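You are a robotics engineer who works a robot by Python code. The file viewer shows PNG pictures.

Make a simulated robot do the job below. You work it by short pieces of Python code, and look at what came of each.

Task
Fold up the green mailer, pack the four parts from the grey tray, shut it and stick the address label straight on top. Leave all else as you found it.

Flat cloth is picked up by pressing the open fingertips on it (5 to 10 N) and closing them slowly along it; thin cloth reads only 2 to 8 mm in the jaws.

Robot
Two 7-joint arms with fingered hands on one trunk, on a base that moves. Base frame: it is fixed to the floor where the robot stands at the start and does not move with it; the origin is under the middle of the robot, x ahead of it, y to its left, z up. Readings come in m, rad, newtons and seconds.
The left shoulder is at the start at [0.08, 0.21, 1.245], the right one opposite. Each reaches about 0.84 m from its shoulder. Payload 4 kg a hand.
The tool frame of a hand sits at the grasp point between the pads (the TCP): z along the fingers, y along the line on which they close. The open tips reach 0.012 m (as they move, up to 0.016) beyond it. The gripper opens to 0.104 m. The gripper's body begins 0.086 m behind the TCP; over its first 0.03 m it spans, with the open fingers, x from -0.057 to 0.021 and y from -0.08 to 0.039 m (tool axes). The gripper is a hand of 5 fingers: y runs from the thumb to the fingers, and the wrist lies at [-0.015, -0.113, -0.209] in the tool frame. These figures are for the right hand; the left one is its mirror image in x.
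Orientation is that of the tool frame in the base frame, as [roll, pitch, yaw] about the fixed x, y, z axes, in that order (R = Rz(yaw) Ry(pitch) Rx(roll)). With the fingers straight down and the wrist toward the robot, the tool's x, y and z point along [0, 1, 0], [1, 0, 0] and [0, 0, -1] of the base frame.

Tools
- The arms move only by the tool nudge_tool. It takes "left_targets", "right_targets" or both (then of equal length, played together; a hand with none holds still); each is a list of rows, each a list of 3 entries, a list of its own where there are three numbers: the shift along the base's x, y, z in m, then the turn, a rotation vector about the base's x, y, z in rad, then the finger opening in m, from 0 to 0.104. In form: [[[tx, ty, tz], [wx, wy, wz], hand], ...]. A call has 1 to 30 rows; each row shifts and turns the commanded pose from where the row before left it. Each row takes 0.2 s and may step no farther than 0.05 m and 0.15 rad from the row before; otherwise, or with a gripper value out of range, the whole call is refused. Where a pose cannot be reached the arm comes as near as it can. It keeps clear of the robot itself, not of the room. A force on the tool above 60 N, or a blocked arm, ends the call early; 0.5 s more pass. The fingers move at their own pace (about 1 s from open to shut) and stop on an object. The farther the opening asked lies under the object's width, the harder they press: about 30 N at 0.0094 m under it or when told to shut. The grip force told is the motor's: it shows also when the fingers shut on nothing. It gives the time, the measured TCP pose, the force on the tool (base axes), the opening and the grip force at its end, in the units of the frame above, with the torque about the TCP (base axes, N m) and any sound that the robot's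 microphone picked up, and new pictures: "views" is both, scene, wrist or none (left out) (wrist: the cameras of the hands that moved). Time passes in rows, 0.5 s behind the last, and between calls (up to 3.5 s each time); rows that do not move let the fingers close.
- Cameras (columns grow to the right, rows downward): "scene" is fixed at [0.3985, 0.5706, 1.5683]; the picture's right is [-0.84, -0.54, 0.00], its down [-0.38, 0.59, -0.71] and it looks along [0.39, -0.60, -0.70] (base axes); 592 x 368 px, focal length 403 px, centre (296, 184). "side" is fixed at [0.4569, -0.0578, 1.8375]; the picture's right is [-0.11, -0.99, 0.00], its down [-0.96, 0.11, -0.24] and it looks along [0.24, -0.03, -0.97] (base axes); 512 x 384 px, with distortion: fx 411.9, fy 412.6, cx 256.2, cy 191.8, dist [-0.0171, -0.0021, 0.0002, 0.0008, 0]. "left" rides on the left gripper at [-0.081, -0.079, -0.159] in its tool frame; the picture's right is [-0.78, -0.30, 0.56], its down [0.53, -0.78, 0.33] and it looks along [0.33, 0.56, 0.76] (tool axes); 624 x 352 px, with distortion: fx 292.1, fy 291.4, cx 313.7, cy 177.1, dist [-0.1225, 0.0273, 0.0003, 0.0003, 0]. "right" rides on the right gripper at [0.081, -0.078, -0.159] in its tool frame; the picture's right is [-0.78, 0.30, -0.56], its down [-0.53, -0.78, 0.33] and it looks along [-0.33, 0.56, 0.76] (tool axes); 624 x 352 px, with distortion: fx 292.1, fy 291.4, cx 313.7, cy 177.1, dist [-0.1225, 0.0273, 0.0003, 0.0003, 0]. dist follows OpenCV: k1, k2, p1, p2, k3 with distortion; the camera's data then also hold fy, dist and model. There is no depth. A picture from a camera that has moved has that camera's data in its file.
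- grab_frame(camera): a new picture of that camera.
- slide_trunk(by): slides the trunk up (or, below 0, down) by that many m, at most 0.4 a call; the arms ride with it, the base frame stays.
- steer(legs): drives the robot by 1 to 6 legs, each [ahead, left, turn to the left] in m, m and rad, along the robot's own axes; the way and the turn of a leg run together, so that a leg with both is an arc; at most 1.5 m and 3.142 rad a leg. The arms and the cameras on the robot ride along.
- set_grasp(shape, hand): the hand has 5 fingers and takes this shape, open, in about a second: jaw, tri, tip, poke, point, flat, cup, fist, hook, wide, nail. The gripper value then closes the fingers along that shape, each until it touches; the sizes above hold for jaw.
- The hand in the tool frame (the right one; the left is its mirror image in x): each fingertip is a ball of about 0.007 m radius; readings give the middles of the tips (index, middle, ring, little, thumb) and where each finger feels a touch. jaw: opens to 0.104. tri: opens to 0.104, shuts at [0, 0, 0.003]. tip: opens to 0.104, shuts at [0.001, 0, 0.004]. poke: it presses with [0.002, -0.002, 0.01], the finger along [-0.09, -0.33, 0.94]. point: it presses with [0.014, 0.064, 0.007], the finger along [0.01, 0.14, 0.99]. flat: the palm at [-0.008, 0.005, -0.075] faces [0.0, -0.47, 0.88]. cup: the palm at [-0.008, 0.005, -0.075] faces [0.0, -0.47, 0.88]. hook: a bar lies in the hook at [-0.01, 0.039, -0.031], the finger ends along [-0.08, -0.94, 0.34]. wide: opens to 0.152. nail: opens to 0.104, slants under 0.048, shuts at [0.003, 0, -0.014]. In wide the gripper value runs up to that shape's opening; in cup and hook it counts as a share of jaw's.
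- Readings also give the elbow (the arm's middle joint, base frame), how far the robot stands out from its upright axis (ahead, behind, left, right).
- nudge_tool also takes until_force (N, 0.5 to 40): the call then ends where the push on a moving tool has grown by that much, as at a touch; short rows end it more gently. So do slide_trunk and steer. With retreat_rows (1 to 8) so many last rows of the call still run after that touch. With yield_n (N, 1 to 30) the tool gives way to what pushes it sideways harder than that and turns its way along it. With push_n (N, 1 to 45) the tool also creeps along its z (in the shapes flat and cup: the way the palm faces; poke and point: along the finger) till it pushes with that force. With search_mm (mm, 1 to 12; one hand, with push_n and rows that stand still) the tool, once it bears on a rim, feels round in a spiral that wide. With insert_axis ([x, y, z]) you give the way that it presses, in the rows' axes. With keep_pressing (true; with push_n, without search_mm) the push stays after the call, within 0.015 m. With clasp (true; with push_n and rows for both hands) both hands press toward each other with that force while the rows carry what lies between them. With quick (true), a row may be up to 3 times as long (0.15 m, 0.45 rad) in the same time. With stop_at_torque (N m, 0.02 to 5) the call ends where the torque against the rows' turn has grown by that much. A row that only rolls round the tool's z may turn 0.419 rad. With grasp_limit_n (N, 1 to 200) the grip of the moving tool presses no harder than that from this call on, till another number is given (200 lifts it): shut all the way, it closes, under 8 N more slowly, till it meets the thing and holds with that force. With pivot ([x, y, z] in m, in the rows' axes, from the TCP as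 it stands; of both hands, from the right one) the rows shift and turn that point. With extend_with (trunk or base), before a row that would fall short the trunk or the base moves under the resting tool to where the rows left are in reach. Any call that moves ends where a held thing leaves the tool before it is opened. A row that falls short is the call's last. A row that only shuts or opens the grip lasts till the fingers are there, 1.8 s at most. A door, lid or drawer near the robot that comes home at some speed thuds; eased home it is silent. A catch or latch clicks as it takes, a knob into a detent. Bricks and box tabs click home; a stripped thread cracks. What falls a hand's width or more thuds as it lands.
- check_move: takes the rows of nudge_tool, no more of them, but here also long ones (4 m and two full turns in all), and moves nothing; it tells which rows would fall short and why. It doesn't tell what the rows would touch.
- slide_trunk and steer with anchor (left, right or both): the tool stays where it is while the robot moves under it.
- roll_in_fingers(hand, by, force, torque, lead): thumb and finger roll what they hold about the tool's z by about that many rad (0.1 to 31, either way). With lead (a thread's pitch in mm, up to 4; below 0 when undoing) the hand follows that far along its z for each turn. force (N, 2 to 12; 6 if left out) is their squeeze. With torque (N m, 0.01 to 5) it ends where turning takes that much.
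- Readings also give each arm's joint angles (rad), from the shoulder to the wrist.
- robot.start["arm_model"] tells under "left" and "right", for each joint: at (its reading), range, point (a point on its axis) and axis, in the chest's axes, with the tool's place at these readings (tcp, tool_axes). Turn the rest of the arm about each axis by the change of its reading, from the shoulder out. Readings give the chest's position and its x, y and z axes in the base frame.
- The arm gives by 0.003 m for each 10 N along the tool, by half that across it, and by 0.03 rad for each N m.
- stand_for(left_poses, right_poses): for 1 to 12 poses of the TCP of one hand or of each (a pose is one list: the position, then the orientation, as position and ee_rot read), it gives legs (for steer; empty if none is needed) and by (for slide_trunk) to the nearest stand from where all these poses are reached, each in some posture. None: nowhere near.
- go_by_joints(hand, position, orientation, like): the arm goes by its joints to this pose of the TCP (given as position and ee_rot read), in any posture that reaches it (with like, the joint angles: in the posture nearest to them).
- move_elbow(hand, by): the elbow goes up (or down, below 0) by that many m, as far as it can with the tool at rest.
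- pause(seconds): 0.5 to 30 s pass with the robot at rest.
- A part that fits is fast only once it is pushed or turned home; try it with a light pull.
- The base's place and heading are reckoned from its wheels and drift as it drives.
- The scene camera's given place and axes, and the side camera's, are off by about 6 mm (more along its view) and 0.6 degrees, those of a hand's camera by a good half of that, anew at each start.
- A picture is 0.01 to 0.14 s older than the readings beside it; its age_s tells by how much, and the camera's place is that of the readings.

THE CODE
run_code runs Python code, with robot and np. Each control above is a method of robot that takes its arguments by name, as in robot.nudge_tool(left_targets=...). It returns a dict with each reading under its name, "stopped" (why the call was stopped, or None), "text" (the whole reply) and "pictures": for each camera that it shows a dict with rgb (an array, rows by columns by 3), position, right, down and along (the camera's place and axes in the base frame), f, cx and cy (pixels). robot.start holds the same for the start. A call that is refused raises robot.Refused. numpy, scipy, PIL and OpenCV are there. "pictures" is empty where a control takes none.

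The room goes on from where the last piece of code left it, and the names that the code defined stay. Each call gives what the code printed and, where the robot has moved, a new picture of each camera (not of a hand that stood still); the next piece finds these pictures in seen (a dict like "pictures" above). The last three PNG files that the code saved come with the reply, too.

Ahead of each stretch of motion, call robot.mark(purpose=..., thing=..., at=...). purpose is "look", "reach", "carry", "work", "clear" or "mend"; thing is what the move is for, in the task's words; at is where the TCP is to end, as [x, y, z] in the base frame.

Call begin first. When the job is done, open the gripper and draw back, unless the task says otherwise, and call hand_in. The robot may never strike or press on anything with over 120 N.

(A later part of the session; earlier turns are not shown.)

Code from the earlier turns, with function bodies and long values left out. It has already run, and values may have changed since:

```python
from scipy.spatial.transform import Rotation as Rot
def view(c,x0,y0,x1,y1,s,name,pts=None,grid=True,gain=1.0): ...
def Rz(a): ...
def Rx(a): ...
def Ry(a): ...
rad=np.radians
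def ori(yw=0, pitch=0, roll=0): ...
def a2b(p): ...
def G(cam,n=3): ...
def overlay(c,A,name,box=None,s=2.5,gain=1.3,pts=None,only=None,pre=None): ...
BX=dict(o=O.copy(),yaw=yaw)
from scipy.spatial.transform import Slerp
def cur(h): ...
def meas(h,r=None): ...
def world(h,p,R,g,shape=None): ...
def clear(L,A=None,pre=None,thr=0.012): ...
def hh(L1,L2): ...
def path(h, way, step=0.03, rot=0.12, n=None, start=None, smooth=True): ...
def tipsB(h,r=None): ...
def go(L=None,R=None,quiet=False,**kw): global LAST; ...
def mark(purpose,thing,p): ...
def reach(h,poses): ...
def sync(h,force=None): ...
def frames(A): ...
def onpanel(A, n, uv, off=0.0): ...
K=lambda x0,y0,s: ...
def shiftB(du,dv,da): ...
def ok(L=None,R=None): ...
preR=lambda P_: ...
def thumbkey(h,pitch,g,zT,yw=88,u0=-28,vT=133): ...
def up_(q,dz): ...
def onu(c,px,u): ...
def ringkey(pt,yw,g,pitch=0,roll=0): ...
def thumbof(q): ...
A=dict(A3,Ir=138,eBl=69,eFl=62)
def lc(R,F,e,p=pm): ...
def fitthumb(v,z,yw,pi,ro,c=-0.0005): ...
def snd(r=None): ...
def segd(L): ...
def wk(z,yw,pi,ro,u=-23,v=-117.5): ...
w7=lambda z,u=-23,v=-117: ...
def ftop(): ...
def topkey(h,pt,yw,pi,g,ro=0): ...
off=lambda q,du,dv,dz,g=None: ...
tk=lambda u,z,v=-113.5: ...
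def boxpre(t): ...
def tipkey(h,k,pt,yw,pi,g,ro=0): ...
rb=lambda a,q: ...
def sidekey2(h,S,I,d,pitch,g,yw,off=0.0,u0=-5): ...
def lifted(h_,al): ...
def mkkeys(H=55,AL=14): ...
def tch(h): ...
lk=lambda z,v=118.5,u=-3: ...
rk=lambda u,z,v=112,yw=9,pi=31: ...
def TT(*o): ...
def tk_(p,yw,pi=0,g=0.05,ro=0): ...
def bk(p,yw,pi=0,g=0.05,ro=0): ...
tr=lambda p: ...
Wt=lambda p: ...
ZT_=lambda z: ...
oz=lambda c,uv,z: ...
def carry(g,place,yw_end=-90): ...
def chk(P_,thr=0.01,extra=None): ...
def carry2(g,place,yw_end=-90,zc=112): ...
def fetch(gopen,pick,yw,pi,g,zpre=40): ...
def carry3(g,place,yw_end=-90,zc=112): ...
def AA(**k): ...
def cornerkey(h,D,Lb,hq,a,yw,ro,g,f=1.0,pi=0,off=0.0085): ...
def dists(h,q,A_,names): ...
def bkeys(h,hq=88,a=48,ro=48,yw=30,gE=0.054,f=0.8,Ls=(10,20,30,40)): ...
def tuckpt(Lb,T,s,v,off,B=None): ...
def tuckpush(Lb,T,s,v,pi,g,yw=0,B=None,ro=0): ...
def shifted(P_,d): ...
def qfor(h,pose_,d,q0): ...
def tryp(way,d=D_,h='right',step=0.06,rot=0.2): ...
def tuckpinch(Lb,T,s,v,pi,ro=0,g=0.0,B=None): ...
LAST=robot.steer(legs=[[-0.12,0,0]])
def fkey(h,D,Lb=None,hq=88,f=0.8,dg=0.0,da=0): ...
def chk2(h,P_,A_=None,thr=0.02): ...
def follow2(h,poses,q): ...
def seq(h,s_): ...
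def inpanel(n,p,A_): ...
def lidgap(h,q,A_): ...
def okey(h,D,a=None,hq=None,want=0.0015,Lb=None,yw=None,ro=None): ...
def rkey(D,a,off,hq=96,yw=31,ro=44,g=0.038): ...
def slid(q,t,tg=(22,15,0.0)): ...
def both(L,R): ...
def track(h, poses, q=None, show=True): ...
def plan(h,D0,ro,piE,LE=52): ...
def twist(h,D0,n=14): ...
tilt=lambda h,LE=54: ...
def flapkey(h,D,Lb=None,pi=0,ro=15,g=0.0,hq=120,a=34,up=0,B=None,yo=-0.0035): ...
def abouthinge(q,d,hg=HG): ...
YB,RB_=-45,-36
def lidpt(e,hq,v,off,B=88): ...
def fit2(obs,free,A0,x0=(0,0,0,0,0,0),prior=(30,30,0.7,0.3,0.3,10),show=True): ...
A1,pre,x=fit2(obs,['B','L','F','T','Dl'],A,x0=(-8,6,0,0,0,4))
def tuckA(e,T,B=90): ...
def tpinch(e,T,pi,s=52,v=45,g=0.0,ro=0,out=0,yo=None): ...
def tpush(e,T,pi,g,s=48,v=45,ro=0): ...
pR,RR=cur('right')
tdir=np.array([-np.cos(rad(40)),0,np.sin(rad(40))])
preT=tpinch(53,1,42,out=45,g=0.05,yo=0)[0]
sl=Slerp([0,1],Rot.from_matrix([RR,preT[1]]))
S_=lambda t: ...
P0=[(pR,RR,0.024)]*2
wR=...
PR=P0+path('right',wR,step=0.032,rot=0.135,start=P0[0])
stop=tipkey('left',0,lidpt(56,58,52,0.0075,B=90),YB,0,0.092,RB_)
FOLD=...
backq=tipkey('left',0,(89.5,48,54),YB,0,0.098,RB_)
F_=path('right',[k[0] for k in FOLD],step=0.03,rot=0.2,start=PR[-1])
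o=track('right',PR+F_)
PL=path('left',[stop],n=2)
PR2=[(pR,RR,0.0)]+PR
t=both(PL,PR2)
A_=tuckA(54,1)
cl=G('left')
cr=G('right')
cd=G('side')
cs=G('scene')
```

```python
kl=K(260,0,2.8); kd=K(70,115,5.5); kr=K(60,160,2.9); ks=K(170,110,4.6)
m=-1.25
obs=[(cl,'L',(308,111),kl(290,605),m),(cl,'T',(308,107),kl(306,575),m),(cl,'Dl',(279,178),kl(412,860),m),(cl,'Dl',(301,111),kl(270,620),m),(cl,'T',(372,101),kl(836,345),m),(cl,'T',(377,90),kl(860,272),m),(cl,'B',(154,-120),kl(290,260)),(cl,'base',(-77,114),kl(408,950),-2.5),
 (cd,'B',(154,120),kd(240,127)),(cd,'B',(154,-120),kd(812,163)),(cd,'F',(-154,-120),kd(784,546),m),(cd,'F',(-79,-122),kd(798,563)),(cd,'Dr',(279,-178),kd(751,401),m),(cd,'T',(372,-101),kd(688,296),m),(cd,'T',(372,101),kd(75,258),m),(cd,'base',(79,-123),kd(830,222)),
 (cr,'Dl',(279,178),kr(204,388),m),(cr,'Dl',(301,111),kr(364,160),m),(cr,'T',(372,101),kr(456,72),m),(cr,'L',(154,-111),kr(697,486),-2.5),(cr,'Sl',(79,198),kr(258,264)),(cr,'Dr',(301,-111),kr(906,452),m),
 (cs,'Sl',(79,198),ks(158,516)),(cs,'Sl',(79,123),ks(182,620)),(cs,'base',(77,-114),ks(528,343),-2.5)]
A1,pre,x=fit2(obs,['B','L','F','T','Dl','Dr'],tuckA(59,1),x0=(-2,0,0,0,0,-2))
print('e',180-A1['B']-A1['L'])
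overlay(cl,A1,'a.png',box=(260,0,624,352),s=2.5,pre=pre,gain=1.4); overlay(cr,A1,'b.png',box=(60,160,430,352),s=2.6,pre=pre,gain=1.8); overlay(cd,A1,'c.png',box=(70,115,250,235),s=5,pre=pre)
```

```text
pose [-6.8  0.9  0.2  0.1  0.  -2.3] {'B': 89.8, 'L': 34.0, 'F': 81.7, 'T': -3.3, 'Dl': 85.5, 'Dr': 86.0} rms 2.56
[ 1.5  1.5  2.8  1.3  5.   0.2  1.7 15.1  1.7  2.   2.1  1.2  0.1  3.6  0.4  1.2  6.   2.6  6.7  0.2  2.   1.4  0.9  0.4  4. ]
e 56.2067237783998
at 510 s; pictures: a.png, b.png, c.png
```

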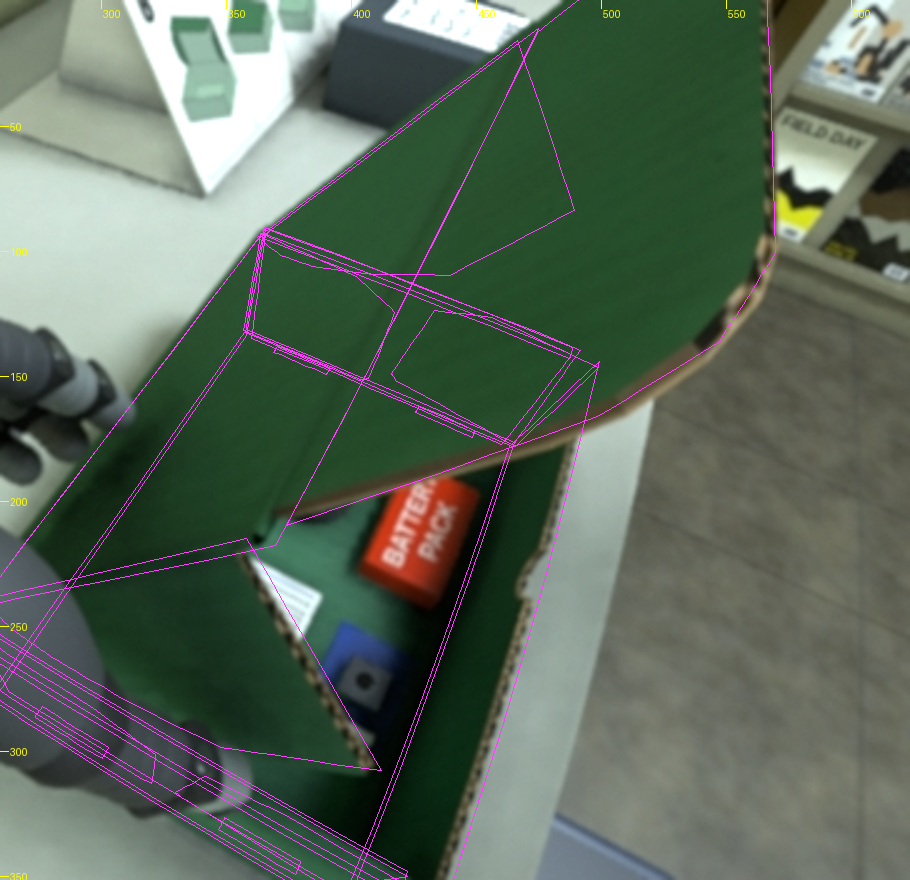

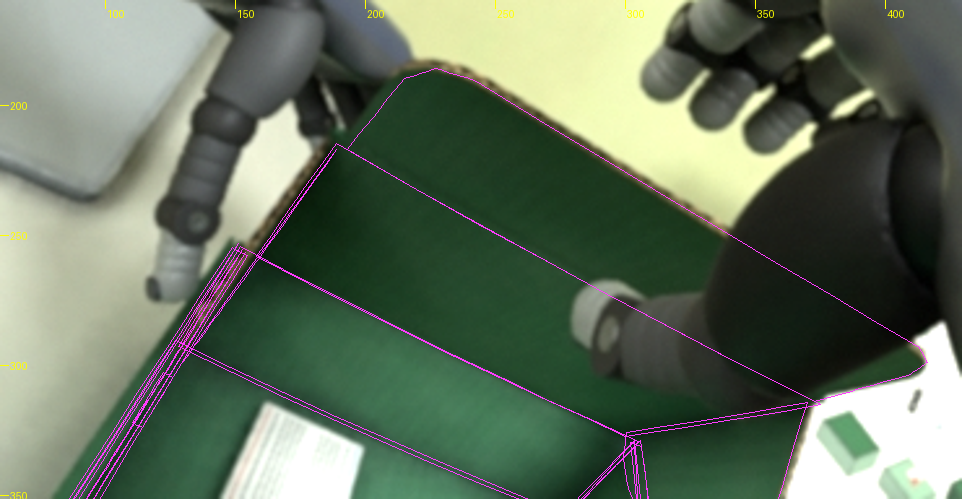

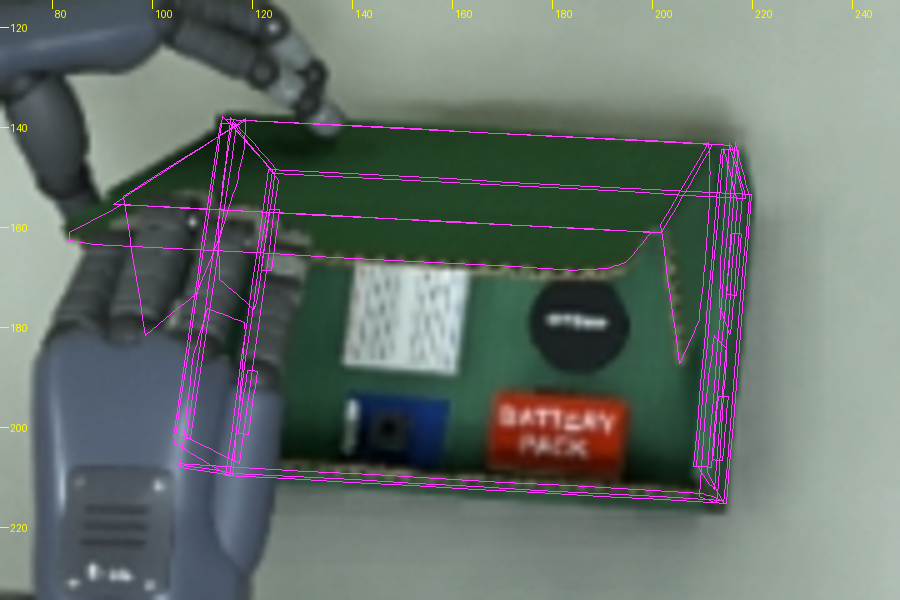

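```python
shiftB(x[0],x[1],x[5]); A.update(B=90,L=33,Dl=86,Dr=86,F=83.5,T=0)
sync('right',[0,0,0]); sync('left',[0,0,0])
backq=tipkey('left',0,(88.5,52,55),YB,0,0.098,RB_)
wL=[tipkey('left',0,(92,54,105),YB,0,0.096,RB_),tipkey('left',0,(95,53,68),YB,0,0.098,RB_),backq]
q1=tpinch(57,0,38,g=0.03,yo=-0.001)[0]
wR=[tpinch(57,0,39,out=26,g=0.04,yo=0)[0],q1]
PL=path('left',wL,step=0.022); PR=path('right',wR,n=4)+[tpinch(57,0,38,g=g)[0] for g in (0.008,0,0)]
chk2('left',PL,thr=0.008); chk2('right',PR,thr=0.008)
FOLD=[tpinch(57,12,52),tpinch(57,26,65),tpinch(57,42,78),tpinch(56,58,88),tpinch(55,72,92),tpush(51,79,88,0.03),tpush(43,91,76,0.045,46),tpush(33,104,63,0.055,44),tpush(22,103,60,0.055,43)]
F_=path('right',[k[0] for k in FOLD],step=0.03,rot=0.2,start=PR[-1]); t=both(PL,PR+F_); print(t)
assert t[0].startswith('every')
mark('reach','tuck flap of the mailer',PR[-1][0])
go(PL,PR+[PR[-1]],grasp_limit_n=18)
print(tch('left'),tch('right'),np.round(tipsB('left')*1000))
cl=G('left'); cr=G('right'); cd=G('side'); cs=G('scene')
overlay(cl,A,'a.png',s=1.8,gain=1.4); overlay(cr,A,'b.png',s=1.8,gain=1.4); overlay(cd,A,'c.png',box=(40,90,260,245),s=4.4)
```

```text
box [ 5.4 21.3  0.5] 2.0
   [ 40.  97. 118.] 0.094 {}
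   [ 52.  97. 105.] 0.096 {}
   [58. 98. 90.] 0.097 {}
   [58. 98. 72.] 0.098 {'Sl': 'thumb 7', 'Pl': 'thumb 5'}
   [54. 97. 55.] 0.098 {'B': 'index 4', 'Sl': 'thumb 6', 'Pl': 'thumb 7'}
left 5 ['every row is in reach']
   [-60.  44. 270.] 0.045 {}
   [-50.  45. 267.] 0.039 {}
   [-41.  45. 259.] 0.035 {}
   [-34.  45. 249.] 0.03 {}
   [-32.  45. 251.] 0.008 {'T': 'thumb -1'}
   [-32.  45. 251.] 0 {'T': 'thumb -5'}
   [-32.  45. 251.] 0 {'T': 'thumb -5'}
right 7 ['every row is in reach']
['every row is in reach']
t 513.1 stopped None {'left_mean force': [0.09, 0.11, -0.11], 'left_touch': [None, None, None, None, [-0.0045, -0.052, 0.0056]], 'right_mean force': [0.09, -0.11, 0.05], 'right_touch': [[0.0074, -0.0001, 0.0031], [-0.0101, -0.0002, 0.003], [-0.0271, 0.0004, 0.0001], [-0.0415, 0.0004, -0.0125], [0.0003, -0.0026, 0.0032]]}
  left p [54.2 94.2 53.8] err [ 0.2 -2.4 -0.9] 0.3deg F [ 1.  -0.6  0.3] gap 0.0983 grip 0.1 elbow z 0.39
  right p [-31.3  45.8 250.8] err [1.2 0.8 0.1] 0.7deg F [0.8 0.2 0.3] gap 0.0 grip 18.5 elbow z 0.14
[None, None, None, None, array([ 12.5, 126.2,  51.9])] [array([-29.5,  53.2, 248.2]), array([-29.5,  35.7, 248.3]), array([-30.8,  18.7, 251.1]), array([-38.5,   4.3, 261. ]), array([-31.3,  46.1, 246.6])] [[ 87.  50.  54.]
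 [ 99.  59.  44.]
 [109.  71.  38.]
 [125.  88.  44.]
 [ 13. 133.  52.]]
at 513 s; pictures: scene, right, left, side, a.png, b.png, c.png
```

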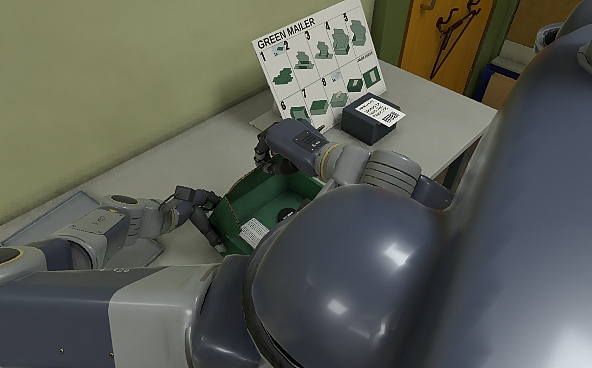

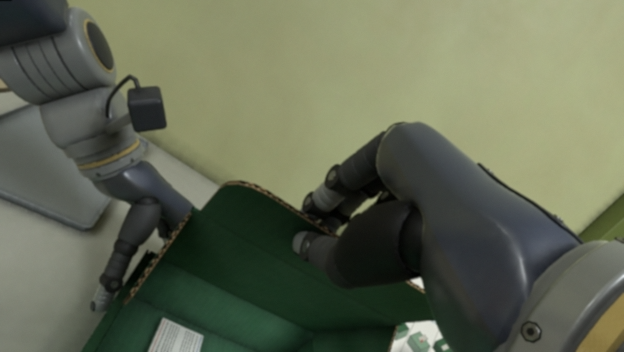

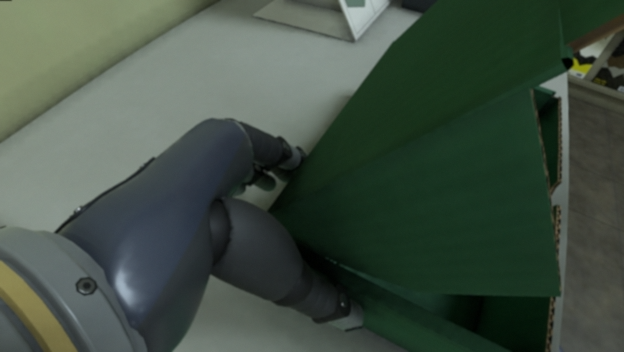

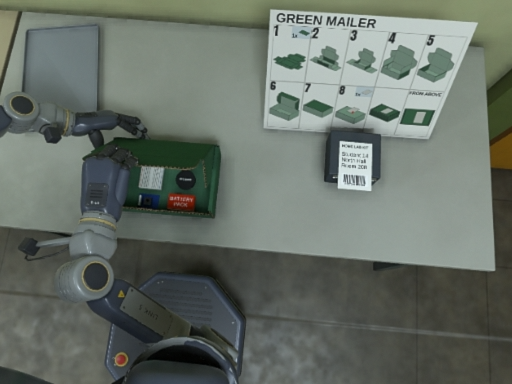

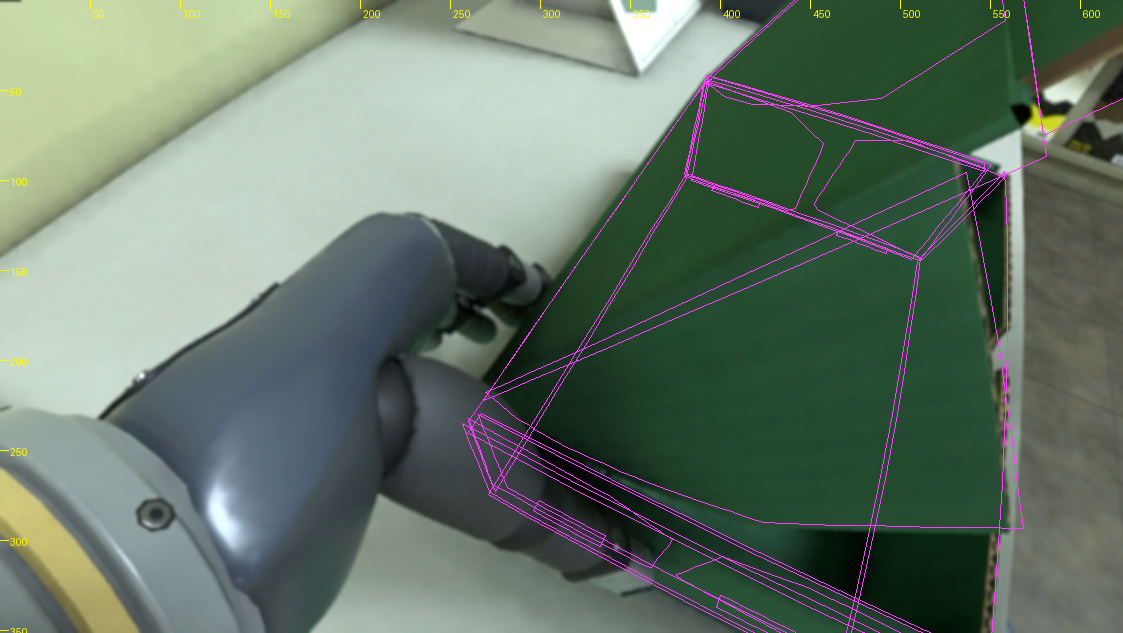

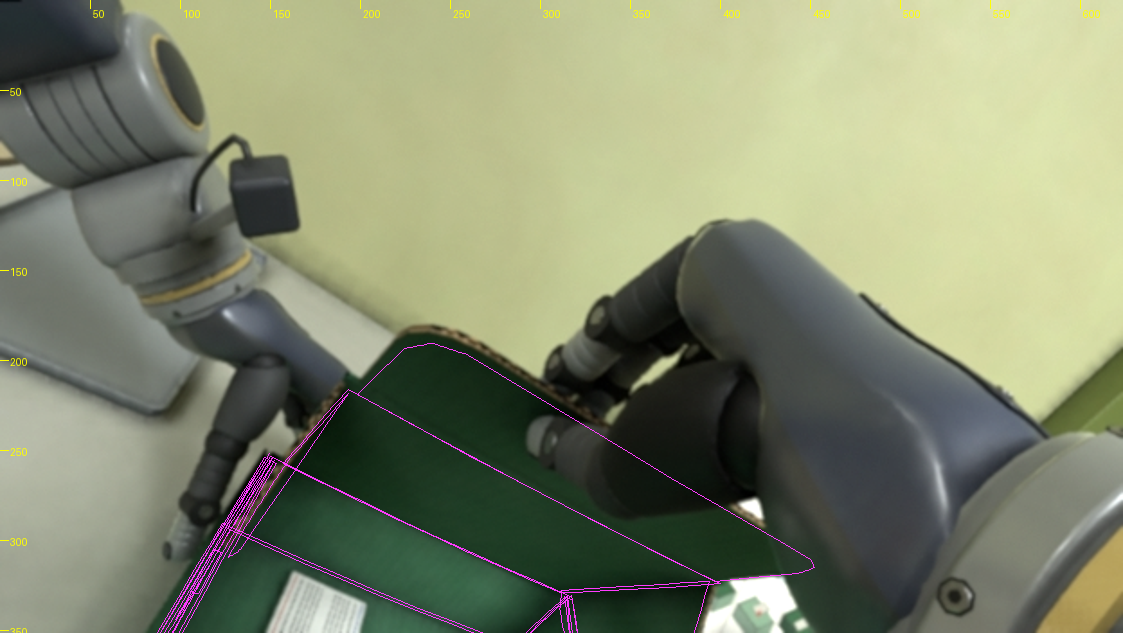

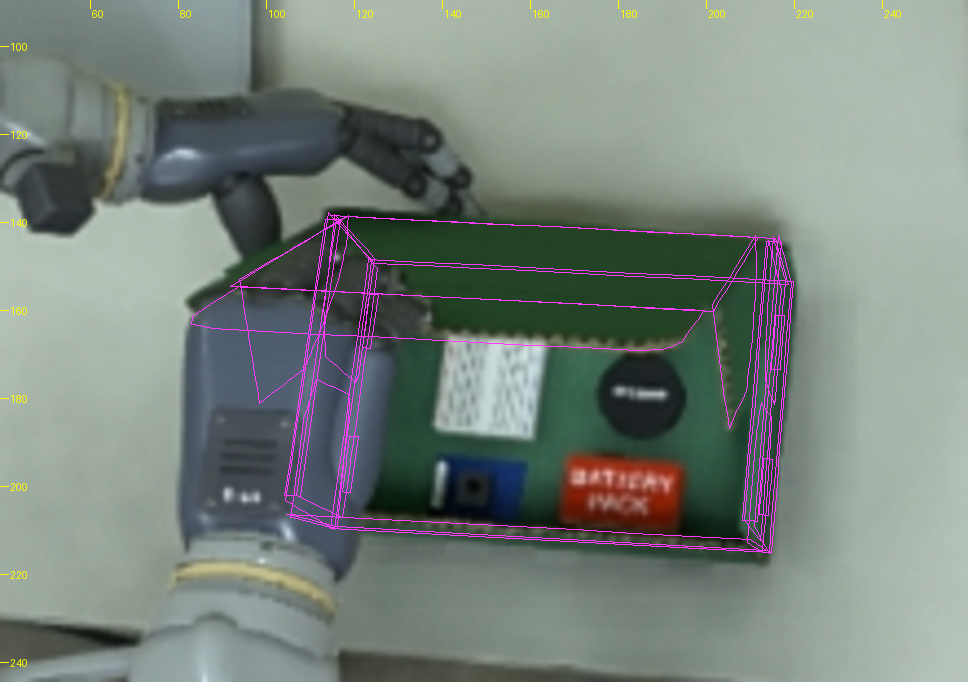

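```python
sync('right',[0,0,0])
tp=lambda e,T,pi:tpinch(e,T,pi,yo=-0.0014,v=45.5)[0]
print(np.round((tp(58.5,0,38)[0]-cur('right')[0])*1000,1))
PR=[tp(57.5,3,45),tp(56,10,52),tp(56,19,59),tp(56,28,66),tp(56,37,73),tp(56,46,79),tp(55.5,54,84),tp(55,61,88)]
ok(R=PR)
mark('work','tuck flap of the mailer',PR[-1][0])
r=go(None,PR+[PR[-1]]*2,until_force=14)
print(tch('left'),tch('right'),LAST['right_torque'])
A_=tuckA(55,61)
cl=G('left'); cr=G('right'); cd=G('side'); cs=G('scene')
overlay(cl,A_,'a.png',s=1.8,gain=1.4); overlay(cr,A_,'b.png',s=1.8,gain=1.4); overlay(cd,A_,'c.png',box=(40,90,260,245),s=4.4)
```

```text
[ 1.7 -0.3  1.5]
t 516.4 stopped None {'left_mean force': [6.84, -0.74, -1.49], 'left_touch': [[-0.0105, 0.0472, -0.0115], None, None, None, None], 'right_mean force': [-9.16, 1.1, 7.31], 'right_touch': [[0.0069, 0.001, 0.0035], [-0.0092, 0.0007, 0.0028], [-0.0267, 0.0012, -0.0008], [-0.0421, 0.0044, -0.012], [0.0007, -0.0015, 0.0036]]}
  left p [58.1 95.2 53.8] err [ 4.2 -1.5 -0.9] 0.9deg F [ 7.7  1.1 -2. ] gap 0.097 grip 0.1 elbow z 0.39
  right p [-69.2  45.7 198.4] err [-5.2  0.2  2.8] 0.7deg F [-8.2  0.4  5.9] gap 0.0 grip 18.2 elbow z 0.15
[array([90.8, 61. , 69. ]), None, None, None, None] [array([-65.8,  52.7, 199.2]), array([-66.3,  36.5, 199. ]), array([-69.7,  19. , 199.6]), array([-80.6,   3.5, 203.2]), array([-65.7,  46.4, 196.7])] [-0.33, 0.13, 0.04]
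at 517 s; pictures: scene, right, side, a.png, b.png, c.png
```

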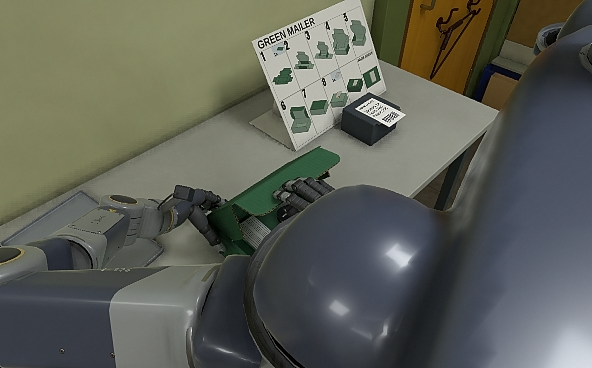

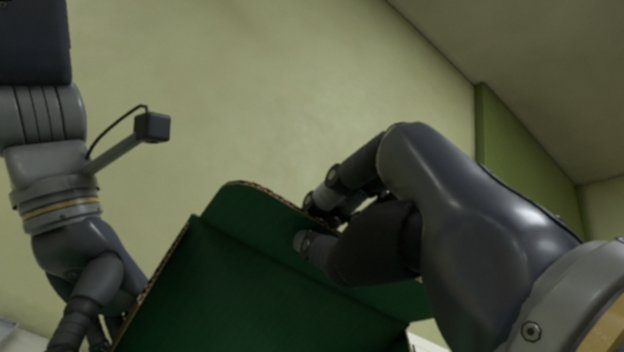

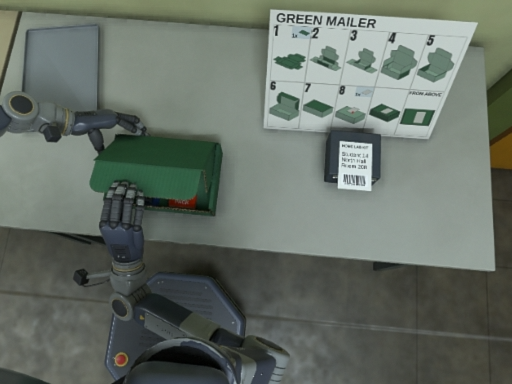

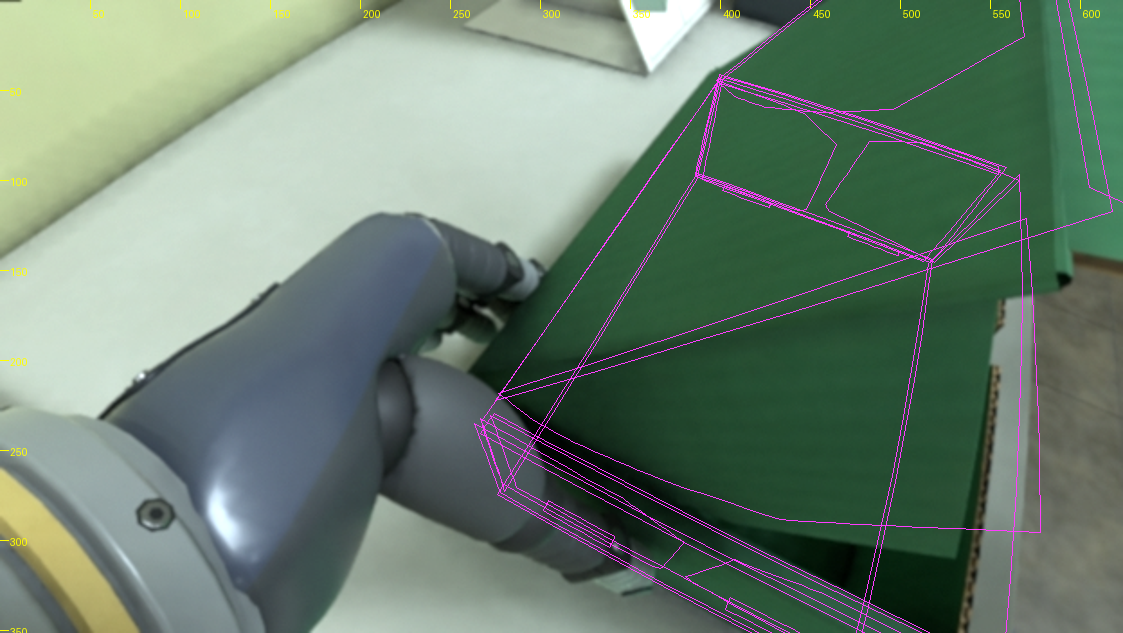

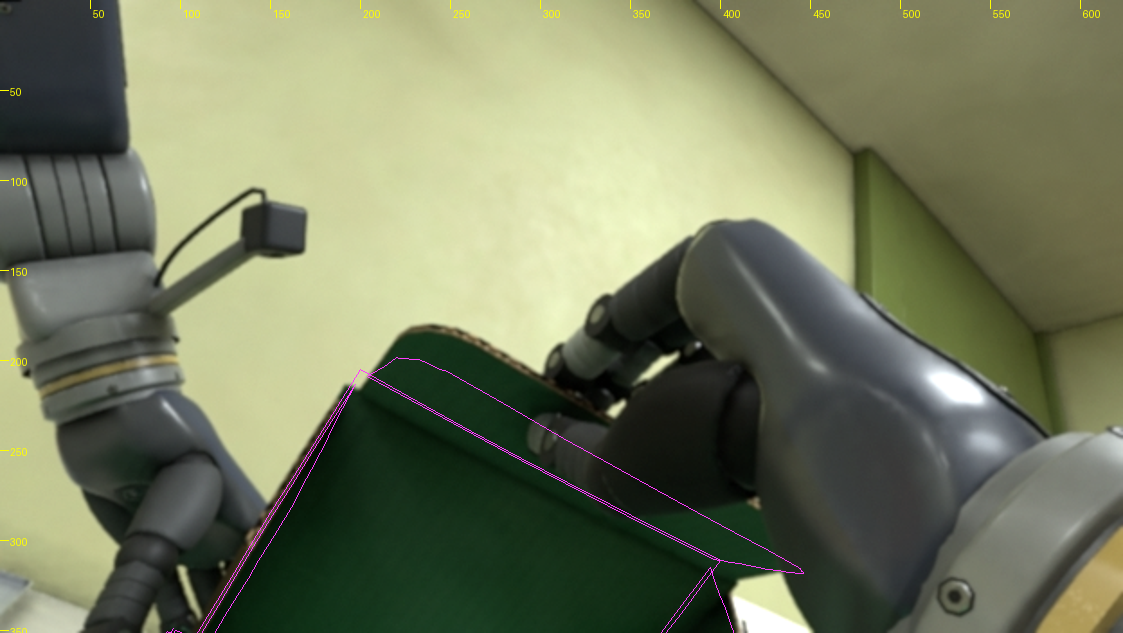

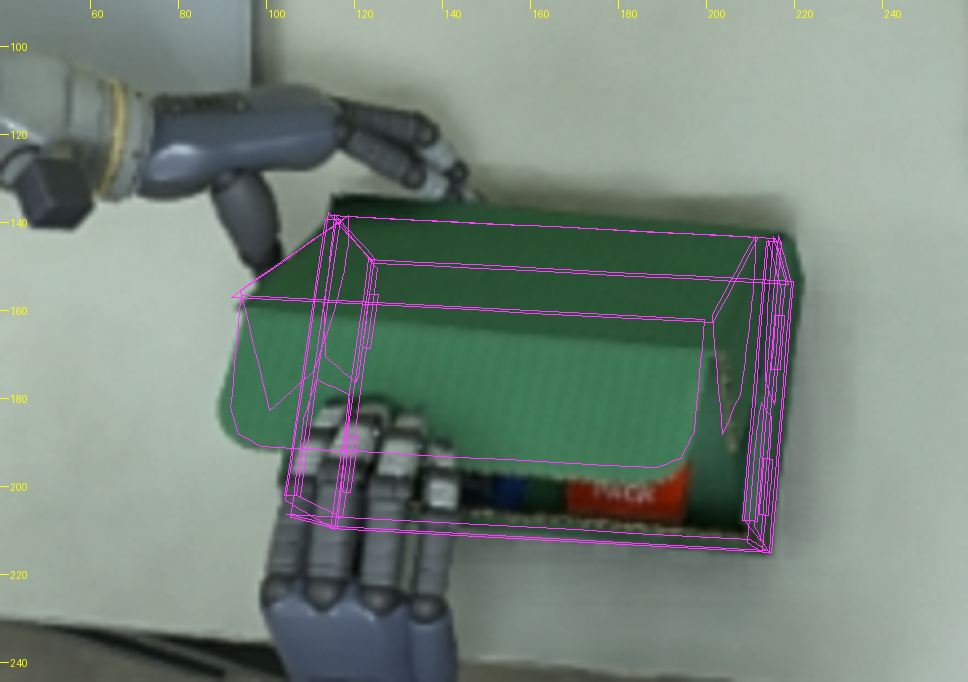

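```python
view(cd,70,115,250,235,5.5,'a.png',gain=1.5); view(cl,240,0,624,352,2.7,'b.png',gain=1.6); view(cs,190,135,350,265,6,'c.png',gain=1.4)
```

```text
at 517 s; pictures: a.png, b.png, c.png
```

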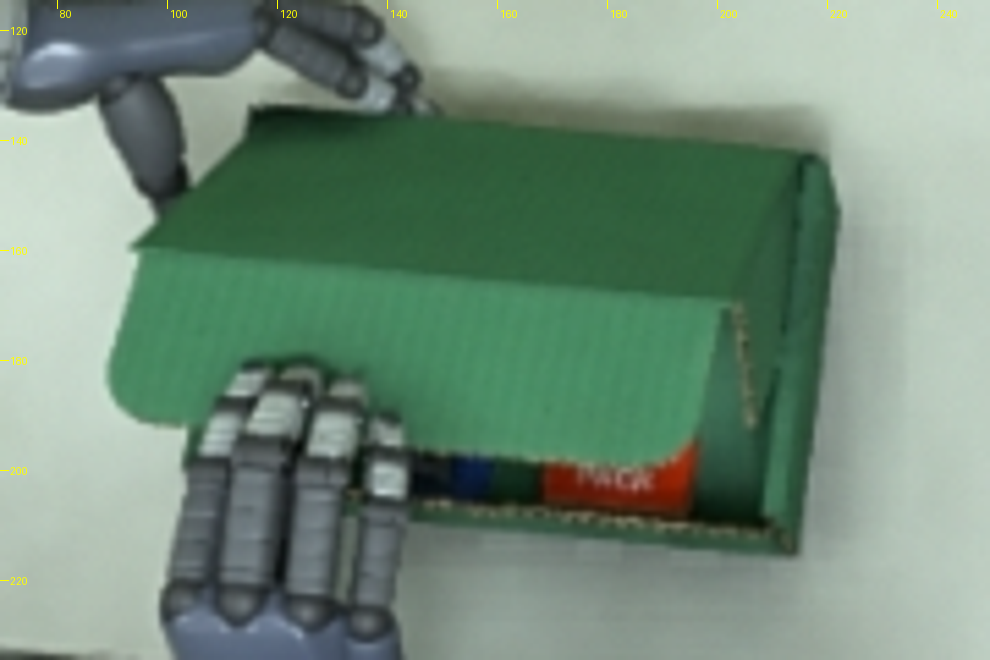

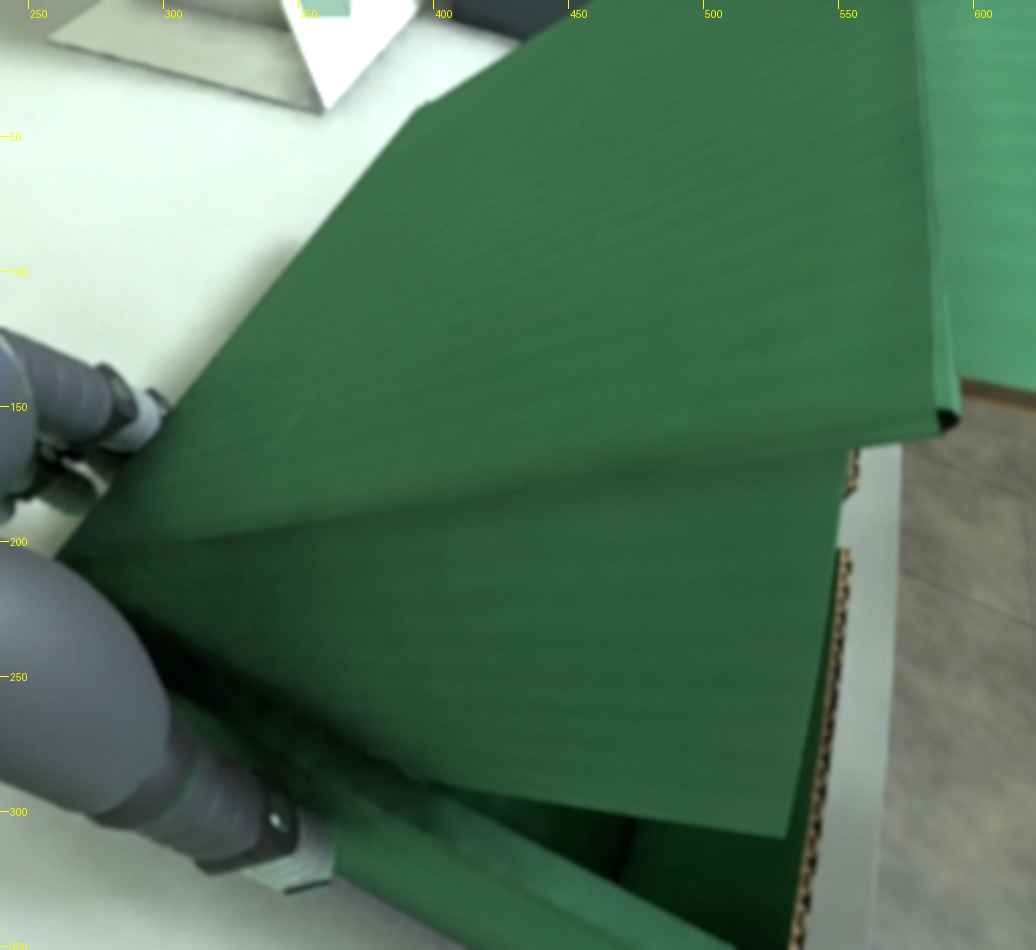

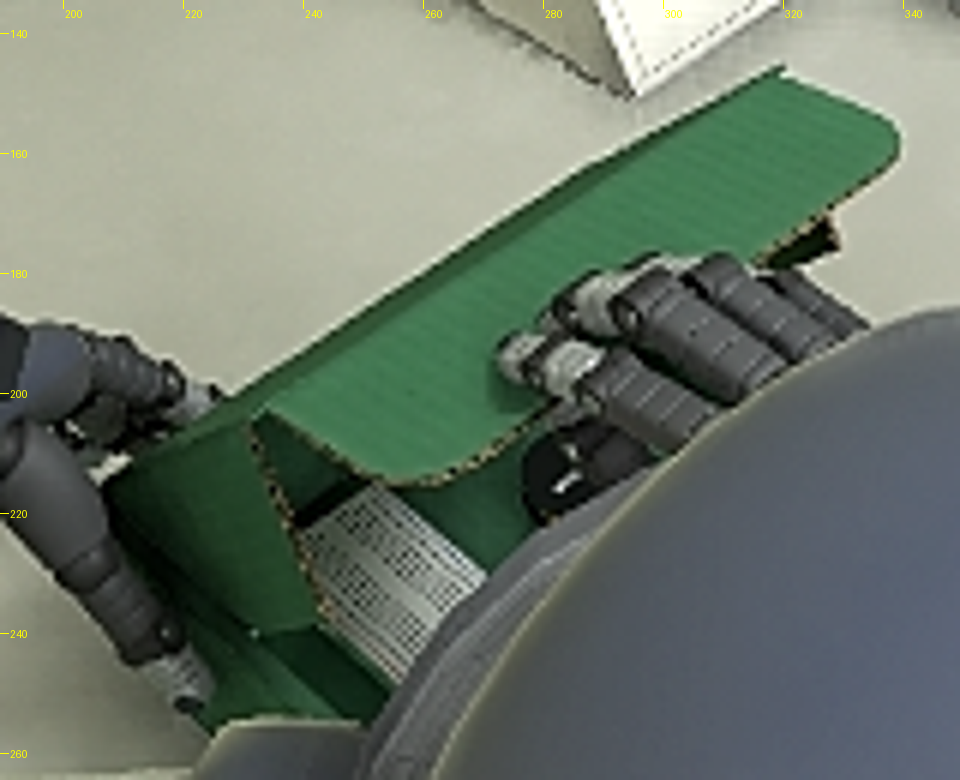

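```python
kl=K(240,0,2.7); kd=K(70,115,5.5); ks=K(190,135,6)
obs=[(cl,'L',(308,111),kl(947,420),m),(cl,'Dl',(279,178),kl(785,836)),(cl,'B',(154,-120),kl(420,104)),(cl,'T',(308,107),kl(950,385),m),
 (cd,'B',(154,120),kd(251,105)),(cd,'B',(154,-120),kd(822,153)),(cd,'F',(-154,-120),kd(781,533),m),(cd,'F',(-79,-122),kd(798,554)),(cd,'Dr',(279,-178),kd(754,430),m),(cd,'T',(372,-101),kd(684,452)),(cd,'T',(372,101),kd(118,408)),(cd,'base',(79,-123),kd(839,213)),(cd,'L',(308,111),kd(130,246)),(cd,'T',(308,-107),kd(722,304)),
 (cs,'L',(308,-111),ks(782,66)),(cs,'T',(372,-101),ks(900,140)),(cs,'T',(372,101),ks(405,482)),(cs,'L',(308,111),ks(262,416)),(cs,'Dl',(279,178),ks(328,620),m),(cs,'Dr',(279,-178),ks(838,245),m)]
A1,pre,x=fit2(obs,['B','L','F','T','Dl','Dr'],tuckA(50,45),x0=(5,0,0,0,0,-2),prior=(30,30,1,1,1,10))
print('e',180-A1['B']-A1['L'])
for k in (0,1,4):
    M=frames(A1)['T']; P_=(tipsB('right')[k]-x[:3]/1000)@(Rz(rad(x[5]))@Ry(rad(x[4]))@Rx(rad(x[3]))); q=(P_-M[:3,3])@M[:3,:3]; print(k,'s %.1f v %.1f off %.1f'%((q[0]-0.308)*1000,q[1]*1000,(-q[2]-0.0025)*1000))
overlay(cl,A1,'a.png',box=(240,0,624,352),s=2.3,pre=pre,gain=1.4); overlay(cd,A1,'c.png',box=(70,115,250,235),s=5,pre=pre)
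```

```text
pose [ 5.4 -2.1  0.2  0.2 -0.5 -1.9] {'B': 87.6, 'L': 44.4, 'F': 85.2, 'T': 34.6, 'Dl': 87.0, 'Dr': 86.4} rms 0.83
[0.2 1.2 0.7 0.7 2.4 1.6 1.6 0.3 1.1 1.  0.5 0.3 1.8 0.9 1.2 0.4 3.  0.9 1.5 1.2]
e 47.97374640157947
0 s 52.0 v 53.7 off 3.0
1 s 51.7 v 35.9 off 3.4
4 s 51.6 v 46.6 off -9.6
at 517 s; pictures: a.png, c.png
```

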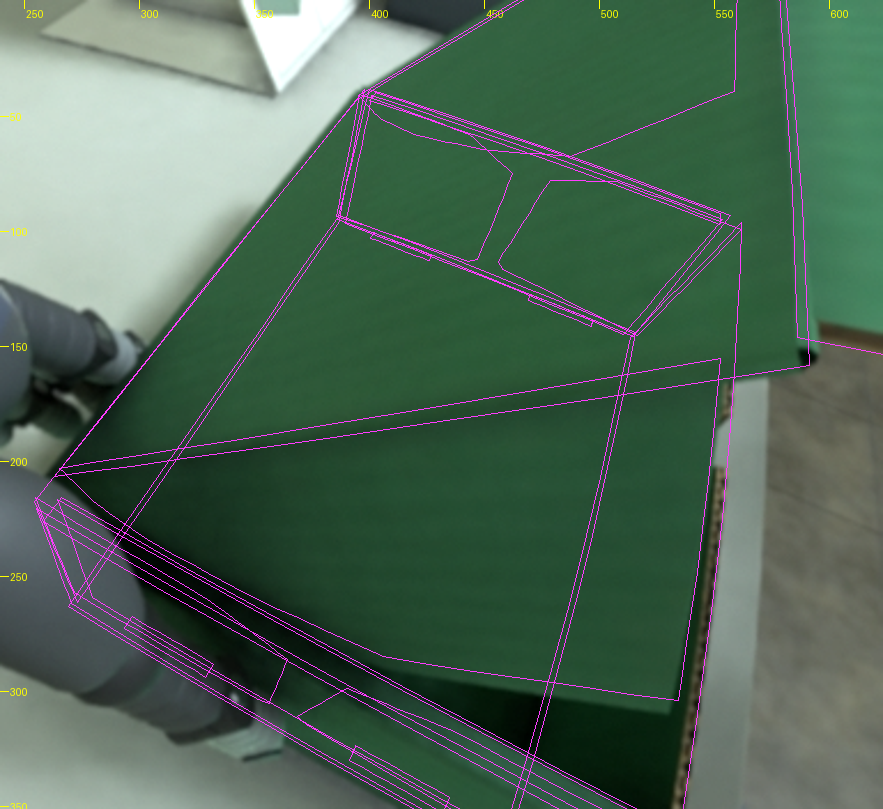

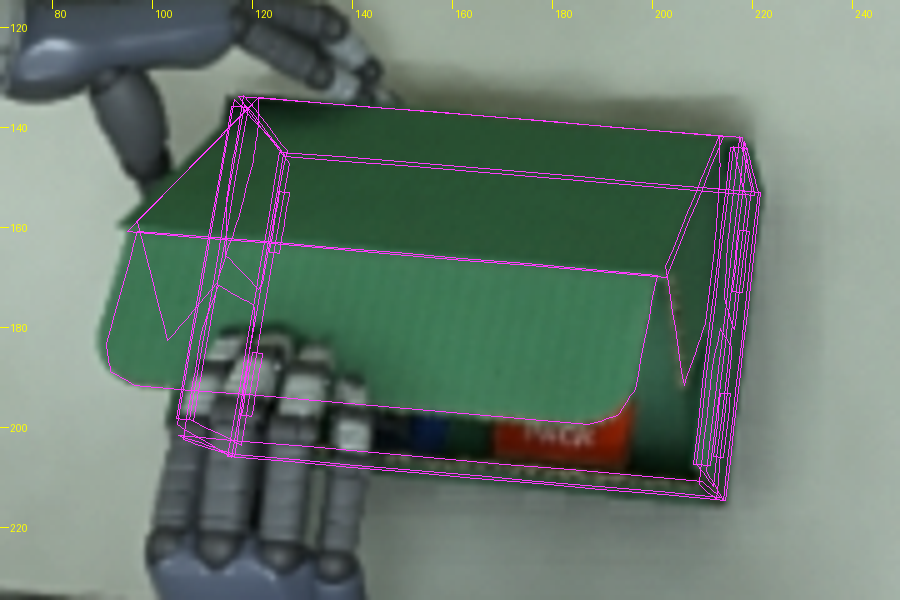

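```python
shiftB(x[0],x[1],x[5]); A.update(B=87.6,L=44.4,T=34.6,F=85.2,Dl=87,Dr=87)
def tuckA(e,T,B=87.6): return AA(B=B,L=180-e-B,T=T,Dl=89,Dr=89)
pc,Rc0=cur('right'); q0=tpinch(48,34.6,88,v=46,yo=-0.0014)[0]; OFFR=pc-q0[0]; print(np.round(OFFR*1000,1),np.round((meas('right')[0]-q0[0])*1000,1))
Ryaw=Rc0@q0[1].T
def tp2(e,T,pi): q=tpinch(e,T,pi,v=46,yo=-0.0014)[0]; return (q[0]+OFFR,Ryaw@q[1],0.0)
PR=[tp2(49,43,90),tp2(50,51,92),tp2(51,59,94),tp2(51.5,67,95),tp2(51.5,75,95)]
print([np.round(q[0]*1000).tolist() for q in PR]); ok(R=PR)
mark('work','tuck flap of the mailer',PR[-1][0])
r=go(None,PR+[PR[-1]]*2,until_force=12,grasp_limit_n=11)
print(tch('left'),tch('right'),LAST['right_torque'])
A_=tuckA(51.5,75)
cl=G('left'); cr=G('right'); cd=G('side'); cs=G('scene')
overlay(cl,A_,'a.png',box=(240,0,624,352),s=2.3,gain=1.4); overlay(cs,A_,'b.png',box=(190,135,350,265),s=6,gain=1.4); overlay(cd,A_,'c.png',box=(70,115,250,235),s=5.5)
```

```text
box [10.9 19.4  0.5] 0.2
[ 3.6 -0.7 -5.7] [-1.7 -0.7 -2.9]
[[-70.0, 45.0, 191.0], [-68.0, 45.0, 186.0], [-66.0, 45.0, 181.0], [-63.0, 45.0, 175.0], [-61.0, 45.0, 168.0]]
t 518.5 stopped None {'left_mean force': [5.71, -0.61, -1.53], 'left_touch': [[-0.0101, 0.047, -0.0121], None, None, None, None], 'right_mean force': [-5.75, 1.01, 4.39], 'right_touch': [[0.0057, 0.0006, 0.0052], [-0.0117, 0.0024, 0.0063], [-0.0279, 0.0009, 0.0019], None, [-0.0004, -0.0045, -0.0004]]}
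  left p [49.4 99.2 53.6] err [ 4.  -1.1 -1.1] 0.9deg F [ 7.2  1.5 -2.8] gap 0.0974 grip 0.0 elbow z 0.39
  right p [-64.5  45.2 171.7] err [-3.6 -0.1  3.2] 0.6deg F [-5.6 -0.2  4.3] gap 0.0 grip 11.2 elbow z 0.14
[array([83.4, 66.7, 69.1]), None, None, None, None] [array([-59.6,  51.1, 172.8]), array([-58. ,  33.7, 174.5]), array([-61.7,  17.4, 172.5]), None, array([-64.5,  44.8, 167.1])] [-0.09, -0.12, -0.06]
at 519 s; pictures: scene, right, side, a.png, b.png, c.png
```

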